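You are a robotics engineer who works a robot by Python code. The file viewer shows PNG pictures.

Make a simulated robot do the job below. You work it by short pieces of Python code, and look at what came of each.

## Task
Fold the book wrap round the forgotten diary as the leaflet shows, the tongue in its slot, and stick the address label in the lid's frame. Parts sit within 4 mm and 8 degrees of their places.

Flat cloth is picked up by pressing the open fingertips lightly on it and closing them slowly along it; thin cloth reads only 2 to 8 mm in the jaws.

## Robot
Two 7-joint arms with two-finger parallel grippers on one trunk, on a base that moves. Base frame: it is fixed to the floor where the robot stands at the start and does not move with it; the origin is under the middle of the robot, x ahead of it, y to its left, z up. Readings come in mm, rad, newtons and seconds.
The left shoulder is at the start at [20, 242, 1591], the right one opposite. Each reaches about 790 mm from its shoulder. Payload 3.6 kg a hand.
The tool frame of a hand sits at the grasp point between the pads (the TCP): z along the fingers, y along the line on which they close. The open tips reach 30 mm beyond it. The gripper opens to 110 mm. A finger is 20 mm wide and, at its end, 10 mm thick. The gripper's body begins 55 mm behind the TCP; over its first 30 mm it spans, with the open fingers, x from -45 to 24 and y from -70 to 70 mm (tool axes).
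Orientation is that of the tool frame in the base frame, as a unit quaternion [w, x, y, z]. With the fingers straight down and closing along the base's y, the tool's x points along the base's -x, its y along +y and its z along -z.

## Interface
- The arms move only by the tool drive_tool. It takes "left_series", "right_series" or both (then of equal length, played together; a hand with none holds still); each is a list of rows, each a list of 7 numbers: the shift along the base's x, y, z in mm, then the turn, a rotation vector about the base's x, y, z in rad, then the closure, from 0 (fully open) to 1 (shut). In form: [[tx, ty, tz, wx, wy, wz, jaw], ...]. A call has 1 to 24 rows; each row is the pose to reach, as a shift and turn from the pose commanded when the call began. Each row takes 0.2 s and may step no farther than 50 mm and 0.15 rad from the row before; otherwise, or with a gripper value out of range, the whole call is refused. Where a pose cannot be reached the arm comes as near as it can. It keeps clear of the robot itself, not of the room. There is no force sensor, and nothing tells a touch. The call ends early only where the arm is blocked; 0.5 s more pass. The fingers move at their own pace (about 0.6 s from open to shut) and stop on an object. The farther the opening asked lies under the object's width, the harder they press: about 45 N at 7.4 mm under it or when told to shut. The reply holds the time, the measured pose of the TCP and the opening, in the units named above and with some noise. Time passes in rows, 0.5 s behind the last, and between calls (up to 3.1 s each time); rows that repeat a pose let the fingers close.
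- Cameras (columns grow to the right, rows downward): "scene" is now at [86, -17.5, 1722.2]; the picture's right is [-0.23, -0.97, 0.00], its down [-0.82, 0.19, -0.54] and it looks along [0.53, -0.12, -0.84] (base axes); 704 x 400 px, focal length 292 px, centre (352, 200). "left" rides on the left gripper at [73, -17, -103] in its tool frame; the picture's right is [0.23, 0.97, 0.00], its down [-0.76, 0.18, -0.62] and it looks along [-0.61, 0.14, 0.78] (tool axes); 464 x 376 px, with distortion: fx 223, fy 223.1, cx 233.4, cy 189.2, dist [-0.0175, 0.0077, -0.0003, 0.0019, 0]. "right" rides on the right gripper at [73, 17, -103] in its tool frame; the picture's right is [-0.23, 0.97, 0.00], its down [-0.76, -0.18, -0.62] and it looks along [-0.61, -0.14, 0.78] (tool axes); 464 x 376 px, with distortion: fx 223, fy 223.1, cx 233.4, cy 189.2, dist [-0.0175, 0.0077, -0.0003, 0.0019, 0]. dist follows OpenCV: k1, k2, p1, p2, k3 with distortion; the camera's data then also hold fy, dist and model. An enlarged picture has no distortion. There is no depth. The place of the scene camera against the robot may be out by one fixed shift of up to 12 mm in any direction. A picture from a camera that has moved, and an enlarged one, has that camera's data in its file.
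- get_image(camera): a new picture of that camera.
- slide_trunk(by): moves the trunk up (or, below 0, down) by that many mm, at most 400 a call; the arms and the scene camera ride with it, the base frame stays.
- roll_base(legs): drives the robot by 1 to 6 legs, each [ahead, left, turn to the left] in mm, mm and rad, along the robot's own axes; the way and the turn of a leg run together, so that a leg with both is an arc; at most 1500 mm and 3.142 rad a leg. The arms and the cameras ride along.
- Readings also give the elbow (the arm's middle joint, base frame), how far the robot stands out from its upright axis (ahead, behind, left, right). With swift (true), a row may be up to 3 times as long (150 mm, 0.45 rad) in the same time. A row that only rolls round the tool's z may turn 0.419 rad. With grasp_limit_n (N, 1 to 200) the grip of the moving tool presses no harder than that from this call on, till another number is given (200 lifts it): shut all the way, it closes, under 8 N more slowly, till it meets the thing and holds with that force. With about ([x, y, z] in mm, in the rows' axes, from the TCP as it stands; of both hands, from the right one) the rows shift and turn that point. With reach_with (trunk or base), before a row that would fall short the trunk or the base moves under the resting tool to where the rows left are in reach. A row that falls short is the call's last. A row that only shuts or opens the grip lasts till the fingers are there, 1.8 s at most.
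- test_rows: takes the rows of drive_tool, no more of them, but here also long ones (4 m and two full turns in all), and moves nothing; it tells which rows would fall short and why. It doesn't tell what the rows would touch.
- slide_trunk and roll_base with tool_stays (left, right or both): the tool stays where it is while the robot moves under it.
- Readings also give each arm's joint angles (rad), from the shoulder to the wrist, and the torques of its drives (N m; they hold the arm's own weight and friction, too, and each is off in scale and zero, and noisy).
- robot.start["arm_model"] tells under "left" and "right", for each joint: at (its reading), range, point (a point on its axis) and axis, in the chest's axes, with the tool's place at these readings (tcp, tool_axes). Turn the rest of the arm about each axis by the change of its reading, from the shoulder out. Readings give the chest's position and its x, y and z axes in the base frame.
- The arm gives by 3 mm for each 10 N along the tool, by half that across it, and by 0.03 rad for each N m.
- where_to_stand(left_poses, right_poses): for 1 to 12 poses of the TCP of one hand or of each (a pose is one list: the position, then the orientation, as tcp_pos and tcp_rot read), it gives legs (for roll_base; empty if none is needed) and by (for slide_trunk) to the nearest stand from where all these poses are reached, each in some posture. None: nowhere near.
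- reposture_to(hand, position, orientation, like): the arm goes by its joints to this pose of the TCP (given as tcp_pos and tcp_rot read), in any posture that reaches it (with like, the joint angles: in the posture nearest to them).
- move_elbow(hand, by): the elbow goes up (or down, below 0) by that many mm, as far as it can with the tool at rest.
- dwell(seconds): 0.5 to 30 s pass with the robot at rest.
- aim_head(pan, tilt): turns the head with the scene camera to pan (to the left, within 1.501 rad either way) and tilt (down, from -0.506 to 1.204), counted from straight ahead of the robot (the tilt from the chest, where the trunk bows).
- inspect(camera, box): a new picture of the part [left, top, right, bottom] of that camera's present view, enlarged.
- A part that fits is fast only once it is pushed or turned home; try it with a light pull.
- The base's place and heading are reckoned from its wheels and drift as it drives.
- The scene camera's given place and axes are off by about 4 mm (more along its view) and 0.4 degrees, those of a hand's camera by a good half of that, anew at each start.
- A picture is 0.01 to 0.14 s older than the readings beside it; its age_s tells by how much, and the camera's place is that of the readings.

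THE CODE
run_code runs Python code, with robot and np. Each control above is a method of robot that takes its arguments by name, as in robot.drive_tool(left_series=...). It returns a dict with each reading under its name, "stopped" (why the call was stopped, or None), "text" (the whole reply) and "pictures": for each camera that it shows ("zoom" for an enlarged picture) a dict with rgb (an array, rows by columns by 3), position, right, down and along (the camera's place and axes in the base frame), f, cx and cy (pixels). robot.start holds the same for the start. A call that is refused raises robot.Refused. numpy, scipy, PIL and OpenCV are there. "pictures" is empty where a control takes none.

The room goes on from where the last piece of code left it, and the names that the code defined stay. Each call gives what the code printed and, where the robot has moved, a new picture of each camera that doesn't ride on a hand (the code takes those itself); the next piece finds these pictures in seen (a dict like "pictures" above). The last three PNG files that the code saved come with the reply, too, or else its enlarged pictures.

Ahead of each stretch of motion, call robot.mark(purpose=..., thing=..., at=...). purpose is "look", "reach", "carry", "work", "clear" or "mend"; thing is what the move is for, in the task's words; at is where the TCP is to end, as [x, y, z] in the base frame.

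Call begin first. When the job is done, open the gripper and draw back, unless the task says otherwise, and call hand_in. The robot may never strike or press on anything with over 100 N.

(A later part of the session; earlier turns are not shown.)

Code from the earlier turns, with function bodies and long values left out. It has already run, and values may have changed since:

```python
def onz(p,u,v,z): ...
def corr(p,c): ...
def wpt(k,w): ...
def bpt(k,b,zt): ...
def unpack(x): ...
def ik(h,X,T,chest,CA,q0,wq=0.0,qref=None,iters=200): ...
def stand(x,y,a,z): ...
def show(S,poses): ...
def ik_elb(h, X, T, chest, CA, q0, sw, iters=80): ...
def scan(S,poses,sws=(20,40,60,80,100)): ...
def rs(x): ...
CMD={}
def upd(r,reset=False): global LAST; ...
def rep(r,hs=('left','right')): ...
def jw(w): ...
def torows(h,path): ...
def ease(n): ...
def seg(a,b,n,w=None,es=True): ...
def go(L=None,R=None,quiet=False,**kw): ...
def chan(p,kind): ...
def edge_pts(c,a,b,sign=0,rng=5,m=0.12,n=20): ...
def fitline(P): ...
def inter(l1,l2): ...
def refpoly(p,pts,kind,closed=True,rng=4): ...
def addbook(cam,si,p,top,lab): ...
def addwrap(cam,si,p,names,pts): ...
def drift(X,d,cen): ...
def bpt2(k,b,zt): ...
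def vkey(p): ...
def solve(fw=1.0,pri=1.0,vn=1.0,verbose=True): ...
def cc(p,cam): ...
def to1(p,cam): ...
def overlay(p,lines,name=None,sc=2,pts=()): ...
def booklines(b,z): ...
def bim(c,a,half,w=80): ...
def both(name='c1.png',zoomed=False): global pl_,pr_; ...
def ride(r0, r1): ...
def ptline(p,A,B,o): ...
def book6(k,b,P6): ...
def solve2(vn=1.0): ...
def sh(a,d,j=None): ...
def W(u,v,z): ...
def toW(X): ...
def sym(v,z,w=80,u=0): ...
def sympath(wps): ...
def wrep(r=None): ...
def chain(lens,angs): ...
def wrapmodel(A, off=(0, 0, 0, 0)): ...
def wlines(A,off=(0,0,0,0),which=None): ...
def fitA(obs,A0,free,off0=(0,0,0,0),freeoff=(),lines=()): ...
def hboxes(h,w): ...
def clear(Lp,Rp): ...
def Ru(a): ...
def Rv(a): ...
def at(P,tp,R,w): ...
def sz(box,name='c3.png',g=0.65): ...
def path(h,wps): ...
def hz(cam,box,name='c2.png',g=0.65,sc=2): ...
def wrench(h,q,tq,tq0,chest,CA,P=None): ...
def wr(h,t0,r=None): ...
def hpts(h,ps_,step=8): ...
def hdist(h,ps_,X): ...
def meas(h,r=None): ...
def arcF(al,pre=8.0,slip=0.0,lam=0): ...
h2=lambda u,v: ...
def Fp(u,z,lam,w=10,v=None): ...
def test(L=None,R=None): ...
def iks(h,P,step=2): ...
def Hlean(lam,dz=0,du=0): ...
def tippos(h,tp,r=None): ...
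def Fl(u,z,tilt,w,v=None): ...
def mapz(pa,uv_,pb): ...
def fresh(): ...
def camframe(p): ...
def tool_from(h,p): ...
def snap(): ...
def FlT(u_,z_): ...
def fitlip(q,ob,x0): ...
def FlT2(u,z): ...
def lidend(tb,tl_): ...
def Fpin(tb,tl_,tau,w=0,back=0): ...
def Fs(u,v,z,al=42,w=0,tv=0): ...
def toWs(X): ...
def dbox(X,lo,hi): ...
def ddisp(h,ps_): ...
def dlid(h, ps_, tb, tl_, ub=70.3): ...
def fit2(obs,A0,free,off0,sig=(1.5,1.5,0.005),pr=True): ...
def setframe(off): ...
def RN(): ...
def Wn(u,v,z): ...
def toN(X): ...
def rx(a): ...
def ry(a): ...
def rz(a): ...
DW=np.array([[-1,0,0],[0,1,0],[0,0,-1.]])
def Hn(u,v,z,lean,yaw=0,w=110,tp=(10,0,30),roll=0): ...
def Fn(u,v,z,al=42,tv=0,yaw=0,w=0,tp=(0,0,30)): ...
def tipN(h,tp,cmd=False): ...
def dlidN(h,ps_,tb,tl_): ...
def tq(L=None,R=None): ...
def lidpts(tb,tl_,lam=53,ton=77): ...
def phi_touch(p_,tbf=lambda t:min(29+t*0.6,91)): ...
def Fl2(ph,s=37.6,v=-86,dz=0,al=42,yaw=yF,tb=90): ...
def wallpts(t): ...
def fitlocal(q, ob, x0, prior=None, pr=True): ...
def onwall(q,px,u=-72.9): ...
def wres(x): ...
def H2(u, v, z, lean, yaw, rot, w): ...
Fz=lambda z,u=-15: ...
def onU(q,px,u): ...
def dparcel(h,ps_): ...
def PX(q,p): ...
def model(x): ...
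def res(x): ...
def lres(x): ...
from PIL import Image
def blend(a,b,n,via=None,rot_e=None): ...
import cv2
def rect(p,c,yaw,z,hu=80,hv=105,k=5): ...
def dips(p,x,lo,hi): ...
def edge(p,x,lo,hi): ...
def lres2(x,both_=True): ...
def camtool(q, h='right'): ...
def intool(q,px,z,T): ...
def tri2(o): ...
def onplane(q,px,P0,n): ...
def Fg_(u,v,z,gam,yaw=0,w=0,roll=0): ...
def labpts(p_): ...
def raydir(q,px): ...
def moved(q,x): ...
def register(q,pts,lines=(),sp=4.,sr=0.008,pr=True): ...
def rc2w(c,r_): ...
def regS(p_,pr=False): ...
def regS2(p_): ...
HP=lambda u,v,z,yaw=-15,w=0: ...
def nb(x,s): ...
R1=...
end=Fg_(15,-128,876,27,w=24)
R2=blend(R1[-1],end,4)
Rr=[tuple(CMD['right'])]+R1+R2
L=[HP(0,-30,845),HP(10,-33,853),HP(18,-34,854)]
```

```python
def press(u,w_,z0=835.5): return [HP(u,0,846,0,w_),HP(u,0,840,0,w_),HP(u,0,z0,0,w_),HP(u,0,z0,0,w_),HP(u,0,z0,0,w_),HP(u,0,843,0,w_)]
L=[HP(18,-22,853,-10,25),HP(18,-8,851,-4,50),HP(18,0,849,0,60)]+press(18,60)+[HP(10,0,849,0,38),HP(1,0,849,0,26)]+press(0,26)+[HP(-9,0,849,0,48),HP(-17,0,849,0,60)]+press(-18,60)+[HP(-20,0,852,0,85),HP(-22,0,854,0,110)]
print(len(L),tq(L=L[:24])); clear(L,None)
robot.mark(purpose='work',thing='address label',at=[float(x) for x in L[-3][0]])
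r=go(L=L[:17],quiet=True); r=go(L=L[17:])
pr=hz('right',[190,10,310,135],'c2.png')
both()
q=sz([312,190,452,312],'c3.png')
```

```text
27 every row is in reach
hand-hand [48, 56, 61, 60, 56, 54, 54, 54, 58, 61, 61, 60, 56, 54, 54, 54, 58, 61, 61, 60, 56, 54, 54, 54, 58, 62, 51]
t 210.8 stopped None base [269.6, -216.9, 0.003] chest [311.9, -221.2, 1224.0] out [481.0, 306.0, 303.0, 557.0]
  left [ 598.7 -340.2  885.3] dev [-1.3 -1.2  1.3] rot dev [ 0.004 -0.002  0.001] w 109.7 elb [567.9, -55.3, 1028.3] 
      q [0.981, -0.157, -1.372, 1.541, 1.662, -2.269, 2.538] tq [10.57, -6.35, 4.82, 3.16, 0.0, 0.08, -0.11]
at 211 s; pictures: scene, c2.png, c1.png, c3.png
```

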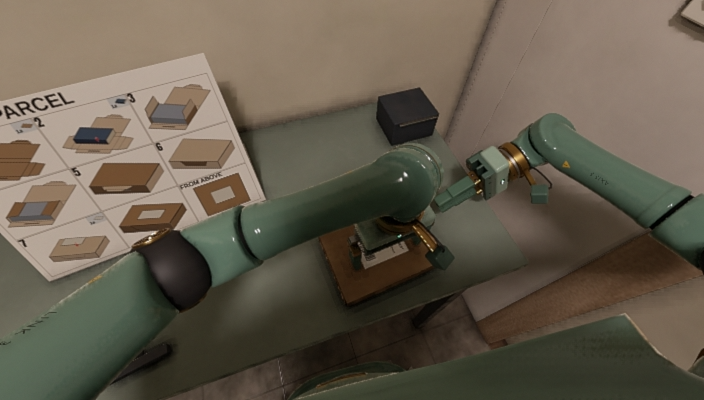

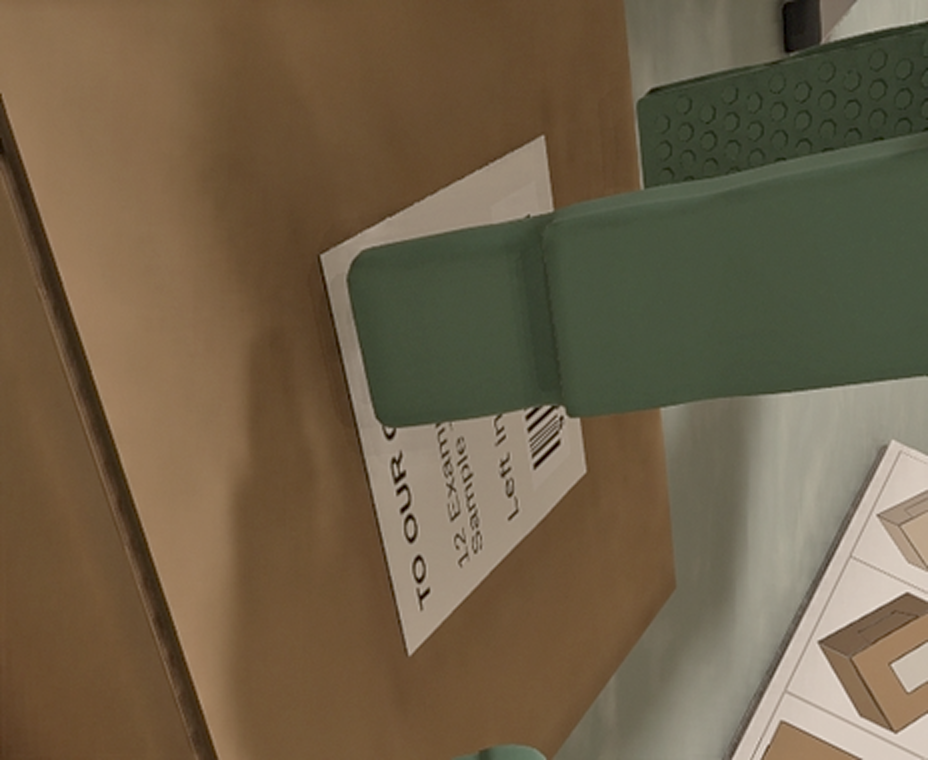

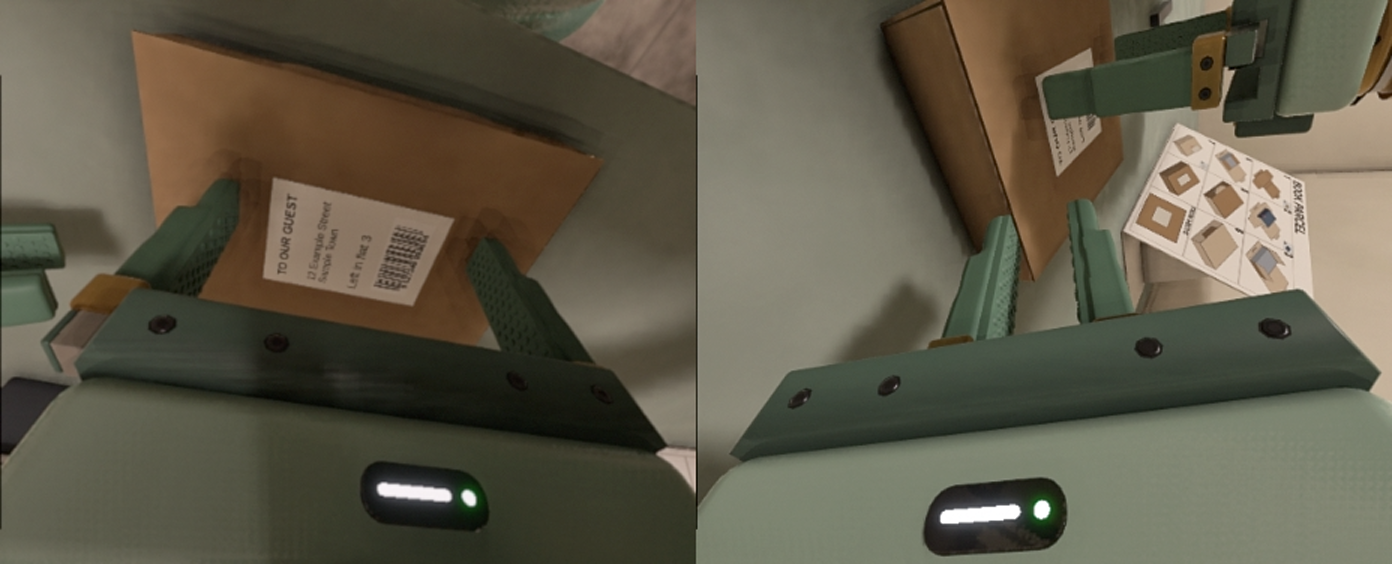

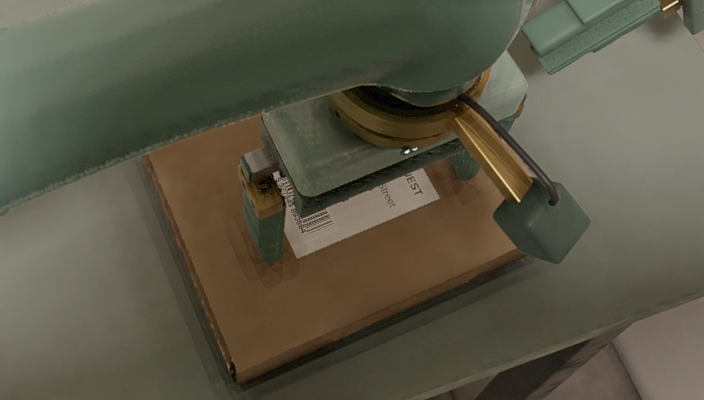

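```python
L=[HP(-22,0,846,0,110),HP(-22,0,841,0,110),HP(-22,0,837.5,0,110)]+[HP(u,0,837.5,0,110) for u in (-18,-9,2,13,23,29)]
print(tq(L=L)); clear(L,None); iks('left',L,8)
robot.mark(purpose='mend',thing='book wrap',at=[float(x) for x in L[-1][0]])
r=go(L=L)
print(tipN('left',(0,0,30)))
both()
q=sz([312,170,452,292],'c3.png')
```

```text
every row is in reach
hand-hand [51, 50, 49, 48, 47, 47, 47, 47, 47]
0 [ 0.96 -0.15 -1.37  1.52  1.61 -2.24  2.49] 0.0 elb [ 561.  -55. 1023.] wr [ 600. -339. 1066.]
8 [ 0.97 -0.15 -1.29  1.37  1.54 -2.16  2.29] 0.0 elb [ 566.  -54. 1029.] wr [ 650. -330. 1058.]
t 213.0 stopped None base [269.6, -216.9, 0.003] chest [311.4, -221.2, 1224.0] out [481.0, 306.0, 302.0, 557.0]
  left [ 646.5 -331.3  871.6] dev [-3.7 -1.6  4.1] rot dev [-0.     0.002  0.001] w 109.7 elb [567.5, -51.9, 1033.8] 
      q [0.988, -0.152, -1.304, 1.382, 1.569, -2.168, 2.307] tq [12.73, -3.86, 4.51, 1.88, -0.75, -0.33, -0.09]
[ 25.1  -0.9 841.6]
at 213 s; pictures: scene, c1.png, c3.png
```

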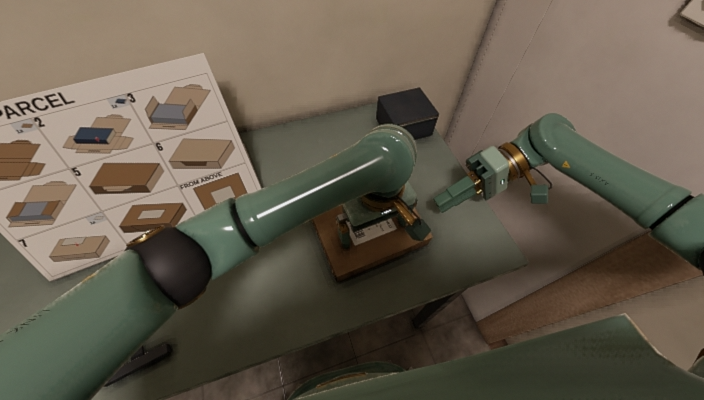

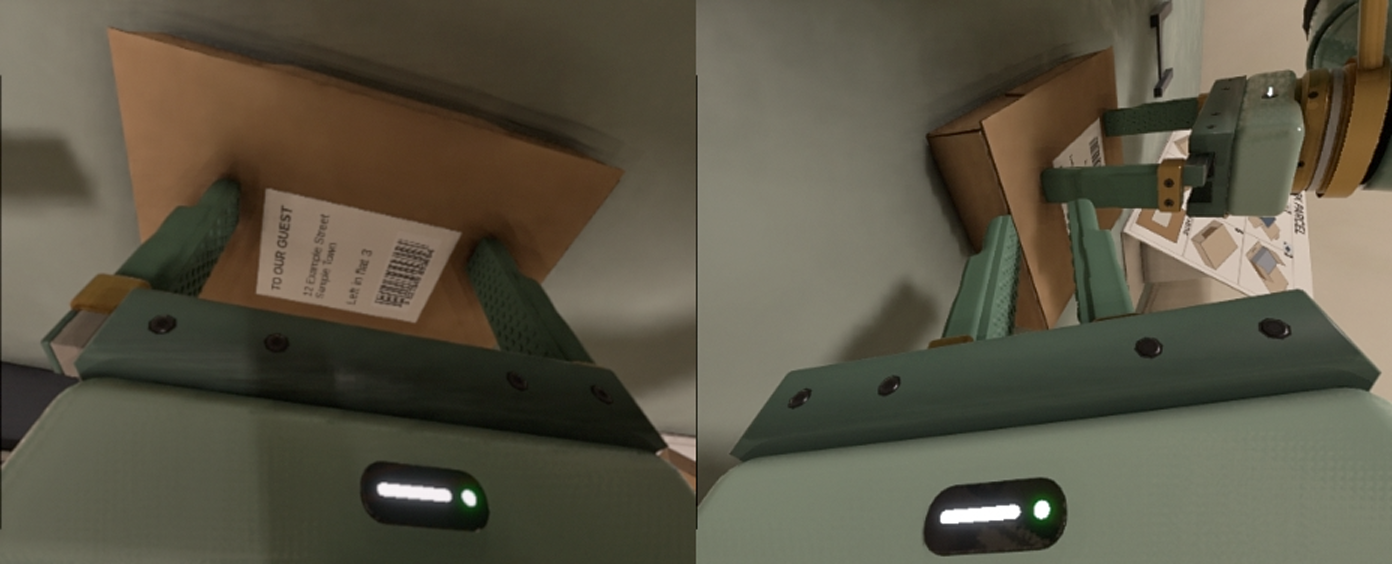

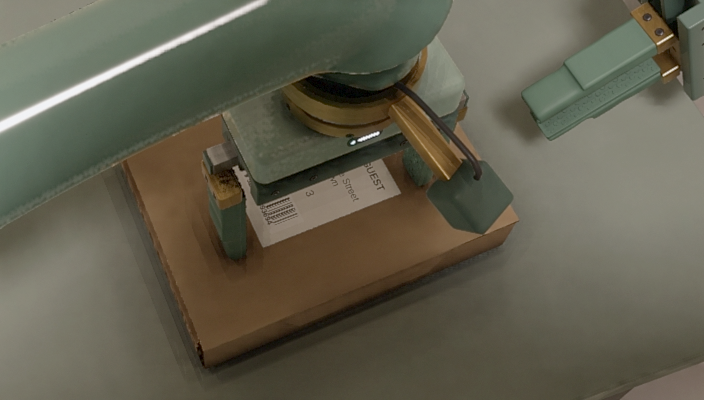

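```python
up=[HP(28,0,848,0,110),HP(24,8,872,0,110)]
endL=(np.array([560,-185,945.]),rz(-25)@ry(-25)@DW,0.0)
L=up+blend(up[-1],endL,6,via=np.array([615,-270,950.]))
endR=Fg_(-5,-135,960,38,w=110)
a=tuple(CMD['right'])
R=blend(a,(endR[0],endR[1],jw(70)),6)+[endR]*2
print(tq(L=L,R=R)); clear(L,R); iks('right',R,3); iks('left',L,4)
print([float(dparcel('right',x)) for x in R])
```

```text
left hand would fall short: row 7, 8 (row 7: the arm would meet the robot's body; short by 22.0 mm and 0.087 rad; the last pose is in reach with the trunk moved by 100.0 mm; with reach_with the robot looks for a place from which t
hand-hand [46, 53, 64, 85, 115, 151, 177, 207]
0 [ 0.44  0.96 -0.55  1.56  2.59 -1.68  0.44] 0.0 elb [ 415. -709. 1048.] wr [ 693. -650.  990.]
3 [ 0.46  1.1  -0.52  1.77  2.56 -1.62  0.58] 0.0 elb [ 406. -735. 1086.] wr [ 680. -643. 1060.]
6 [ 0.49  1.17 -0.51  1.86  2.55 -1.61  0.66] 0.0 elb [ 404. -745. 1106.] wr [ 673. -639. 1095.]
7 [ 0.49  1.17 -0.51  1.86  2.55 -1.61  0.66] 0.0 elb [ 404. -745. 1106.] wr [ 673. -639. 1095.]
0 [ 1.   -0.15 -1.3   1.39  1.59 -2.18  2.32] 0.0 elb [ 571.  -53. 1035.] wr [ 649. -330. 1068.]
4 [ 1.06  0.11 -1.38  2.    1.69 -2.38  2.43] 0.0 elb [ 588.   27. 1043.] wr [ 568. -250. 1122.]
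7 [ 0.94  0.4  -1.45  2.47  1.43 -2.41  2.22] 0.0 elb [ 553.  114. 1022.] wr [ 487. -151. 1117.]
[46.1, 55.7, 68.4, 82.1, 94.5, 103.3, 100.2, 100.2]
at 213 s; pictures: scene
```

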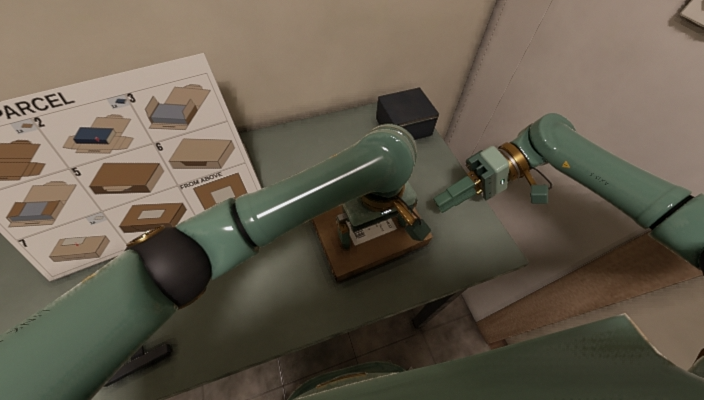

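```python
endL=(np.array([596,-165,930.]),rz(-25)@ry(-22)@DW,0.0)
L=up+blend(up[-1],endL,6,via=np.array([630,-270,935.]))
endR=Fg_(15,-140,900,27,w=110)
R=blend(a,endR,6)+[endR]*2
t=tq(L=L,R=R); print(t); clear(L,R); iks('right',R,7)
print([float(dparcel('right',x)) for x in R])
if t.count('short')==0:
    robot.mark(purpose='clear',thing='book wrap',at=[float(x) for x in endL[0]])
    r=go(L=L,R=R,grasp_limit_n=200)
    both()
    q=sz([305,175,445,297],'c3.png')
    q2=sz([325,235,440,290],'c2.png',g=0.5)
```

```text
every row is in reach
hand-hand [47, 54, 66, 88, 119, 157, 194, 222]
0 [ 0.44  0.93 -0.55  1.51  2.61 -1.7   0.41] 0.0 elb [ 418. -704. 1042.] wr [ 696. -652.  979.]
7 [ 0.46  0.98 -0.54  1.53  2.66 -1.73  0.44] 0.0 elb [ 418. -713. 1054.] wr [ 698. -663. 1000.]
[42.8, 46.7, 51.7, 57.1, 62.0, 65.5, 65.5, 65.5]
t 215.1 stopped None base [269.6, -216.8, 0.001] chest [310.9, -221.3, 1225.6] out [486.0, 306.0, 427.0, 565.0]
  left [ 597.9 -166.2  930.9] dev [ 1.9 -1.2  0.9] rot dev [0.001 0.003 0.003] w 109.7 elb [535.3, 139.1, 1015.6] 
      q [0.874, 0.478, -1.299, 2.372, 1.388, -2.26, 1.937] tq [9.89, -0.68, 4.62, 2.77, -0.24, -0.18, -0.02]
  right [ 668.  -495.7  914.8] dev [1.2 0.5 1.2] rot dev [-0.002  0.002 -0.006] w 109.7 elb [418.9, -714.8, 1055.6] 
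      q [0.456, 0.977, -0.543, 1.539, 2.648, -1.714, 0.447] tq [8.97, 10.03, 6.42, 3.02, 0.76, 0.32, 0.07]
at 215 s; pictures: scene, c1.png, c3.png, c2.png
```

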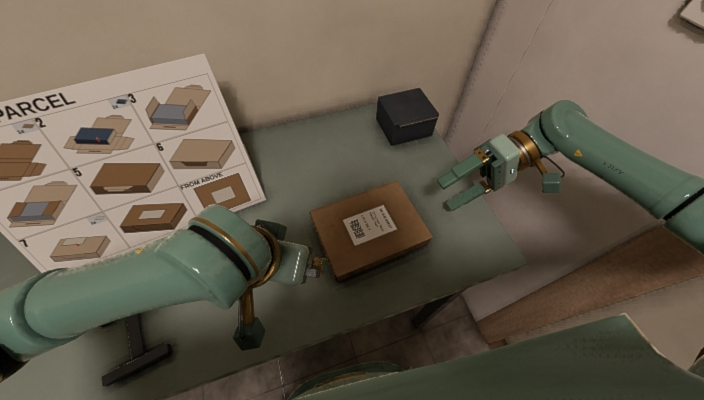

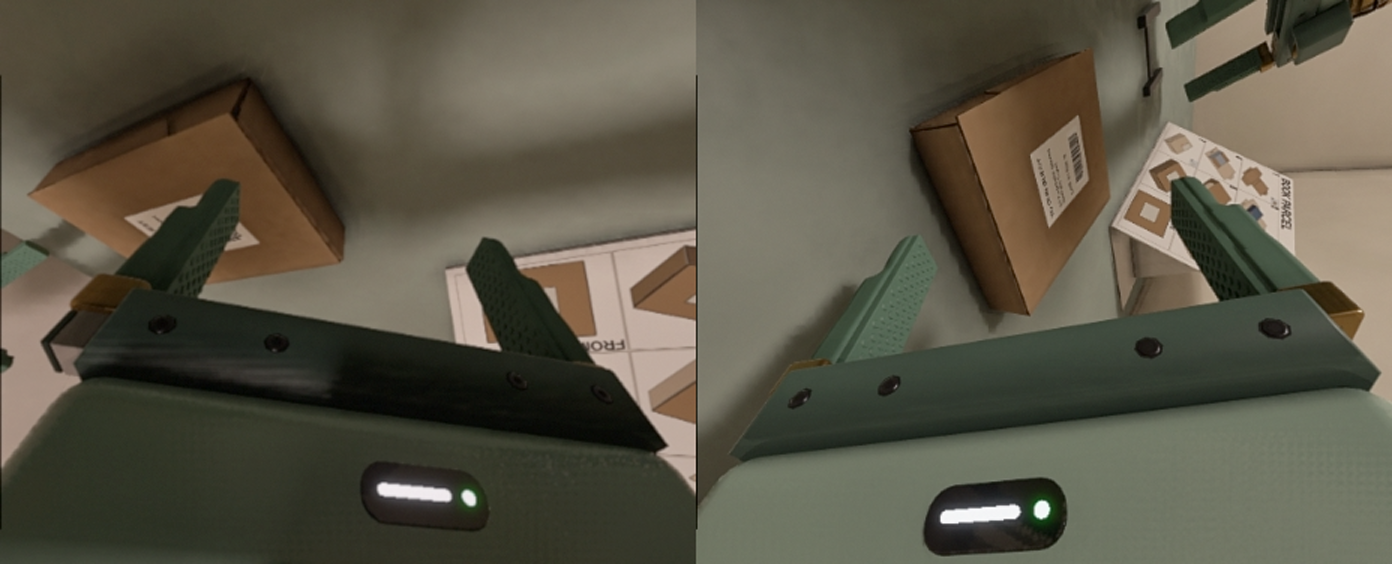

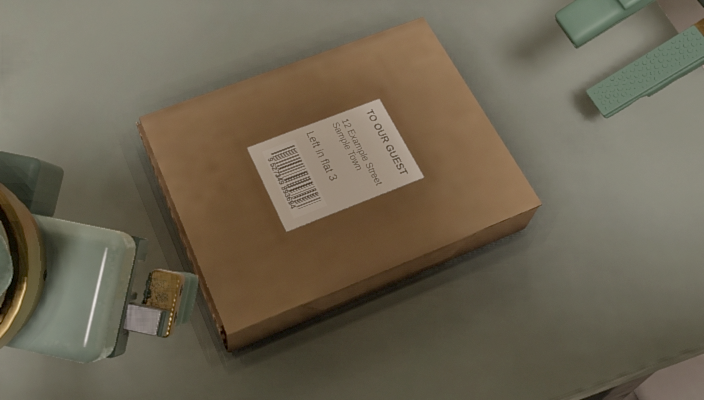

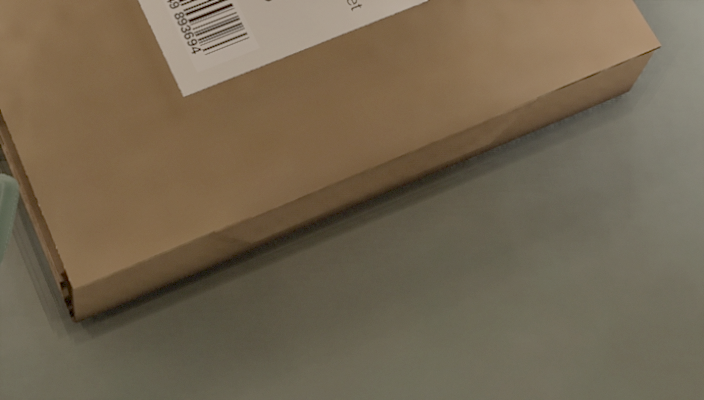

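```python
lid=np.array([(139,120),(422,18),(542,205),(226,333)],np.float32)
X=np.array([onz(q,*p_,842) for p_ in lid]); print(X.round(1), X.mean(0).round(1))
lab=np.array([(247,148),(380,98),(424,178),(287,231)],np.float32)
Y=np.array([onz(q,*p_,842.3) for p_ in lab]); print(Y.round(1),Y.mean(0).round(1))
def yawof(X): d=(X[0]-X[1])+(X[3]-X[2]); return np.degrees(np.arctan2(-d[0],d[1]))
print('offset',(Y.mean(0)-X.mean(0)).round(1),'yaw lid',round(yawof(X),1),'label',round(yawof(Y),1))
pl=hz('left',[10,35,190,150],'c1.png',g=0.45)
pr=hz('right',[130,20,280,120],'c2.png',g=0.45)
ims=np.mean([robot.inspect(camera='scene',box=[305,175,445,297])['pictures']['zoom']['rgb'].astype(np.float32) for _ in range(6)],0)
qq=dict(q); qq['rgb']=ims
im=rect(qq,X.mean(0),np.radians(yawof(X)),842,80,105,4)
m=((im[...,0]-im[...,2])/(im.sum(2)+1)>0.14).astype(np.uint8); m=cv2.erode(m,np.ones((7,7),np.uint8)).astype(np.float32); g=im.mean(2)
d=nb(g,1.5)/(nb(g,14)+1e-6)
Image.fromarray((np.clip((d-1)*3500+128,0,255)*m).astype(np.uint8)).save('c3.png')
```

```text
[[ 722.9 -218.4  842. ]
 [ 758.9 -413.2  842. ]
 [ 612.8 -440.3  842. ]
 [ 579.4 -244.2  842. ]] [ 668.5 -329.   842. ]
[[ 688.6 -279.3  842.3]
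 [ 704.9 -368.3  842.3]
 [ 645.1 -378.   842.3]
 [ 630.1 -290.4  842.3]] [ 667.2 -329.   842.3]
offset [-1.3  0.   0.3] yaw lid 10.1 label 10.1
at 215 s; pictures: c1.png, c2.png, c3.png
```

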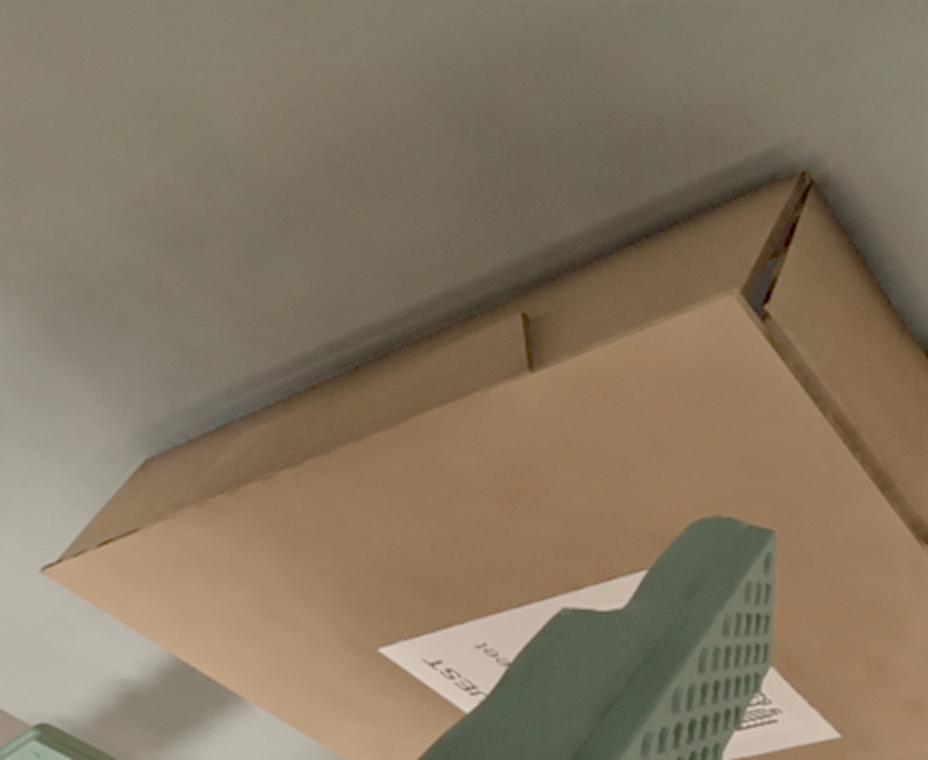

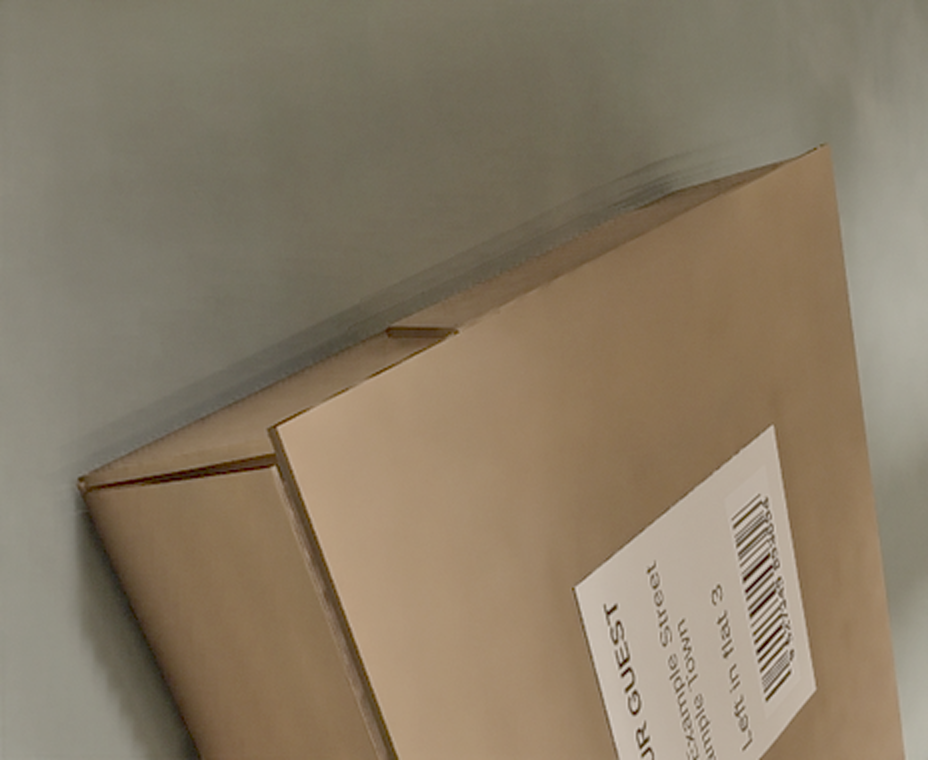

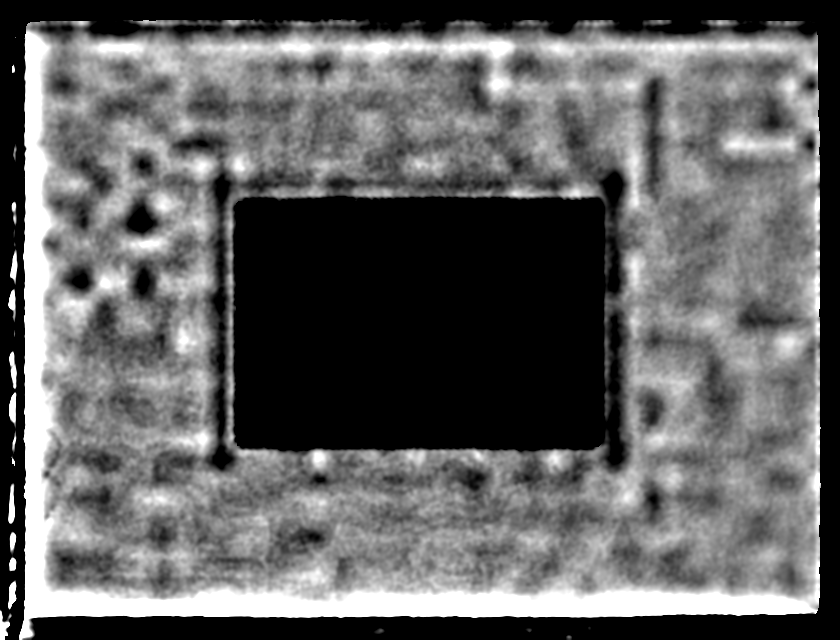

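Request:
hand_in()

```text
Handed in.
```

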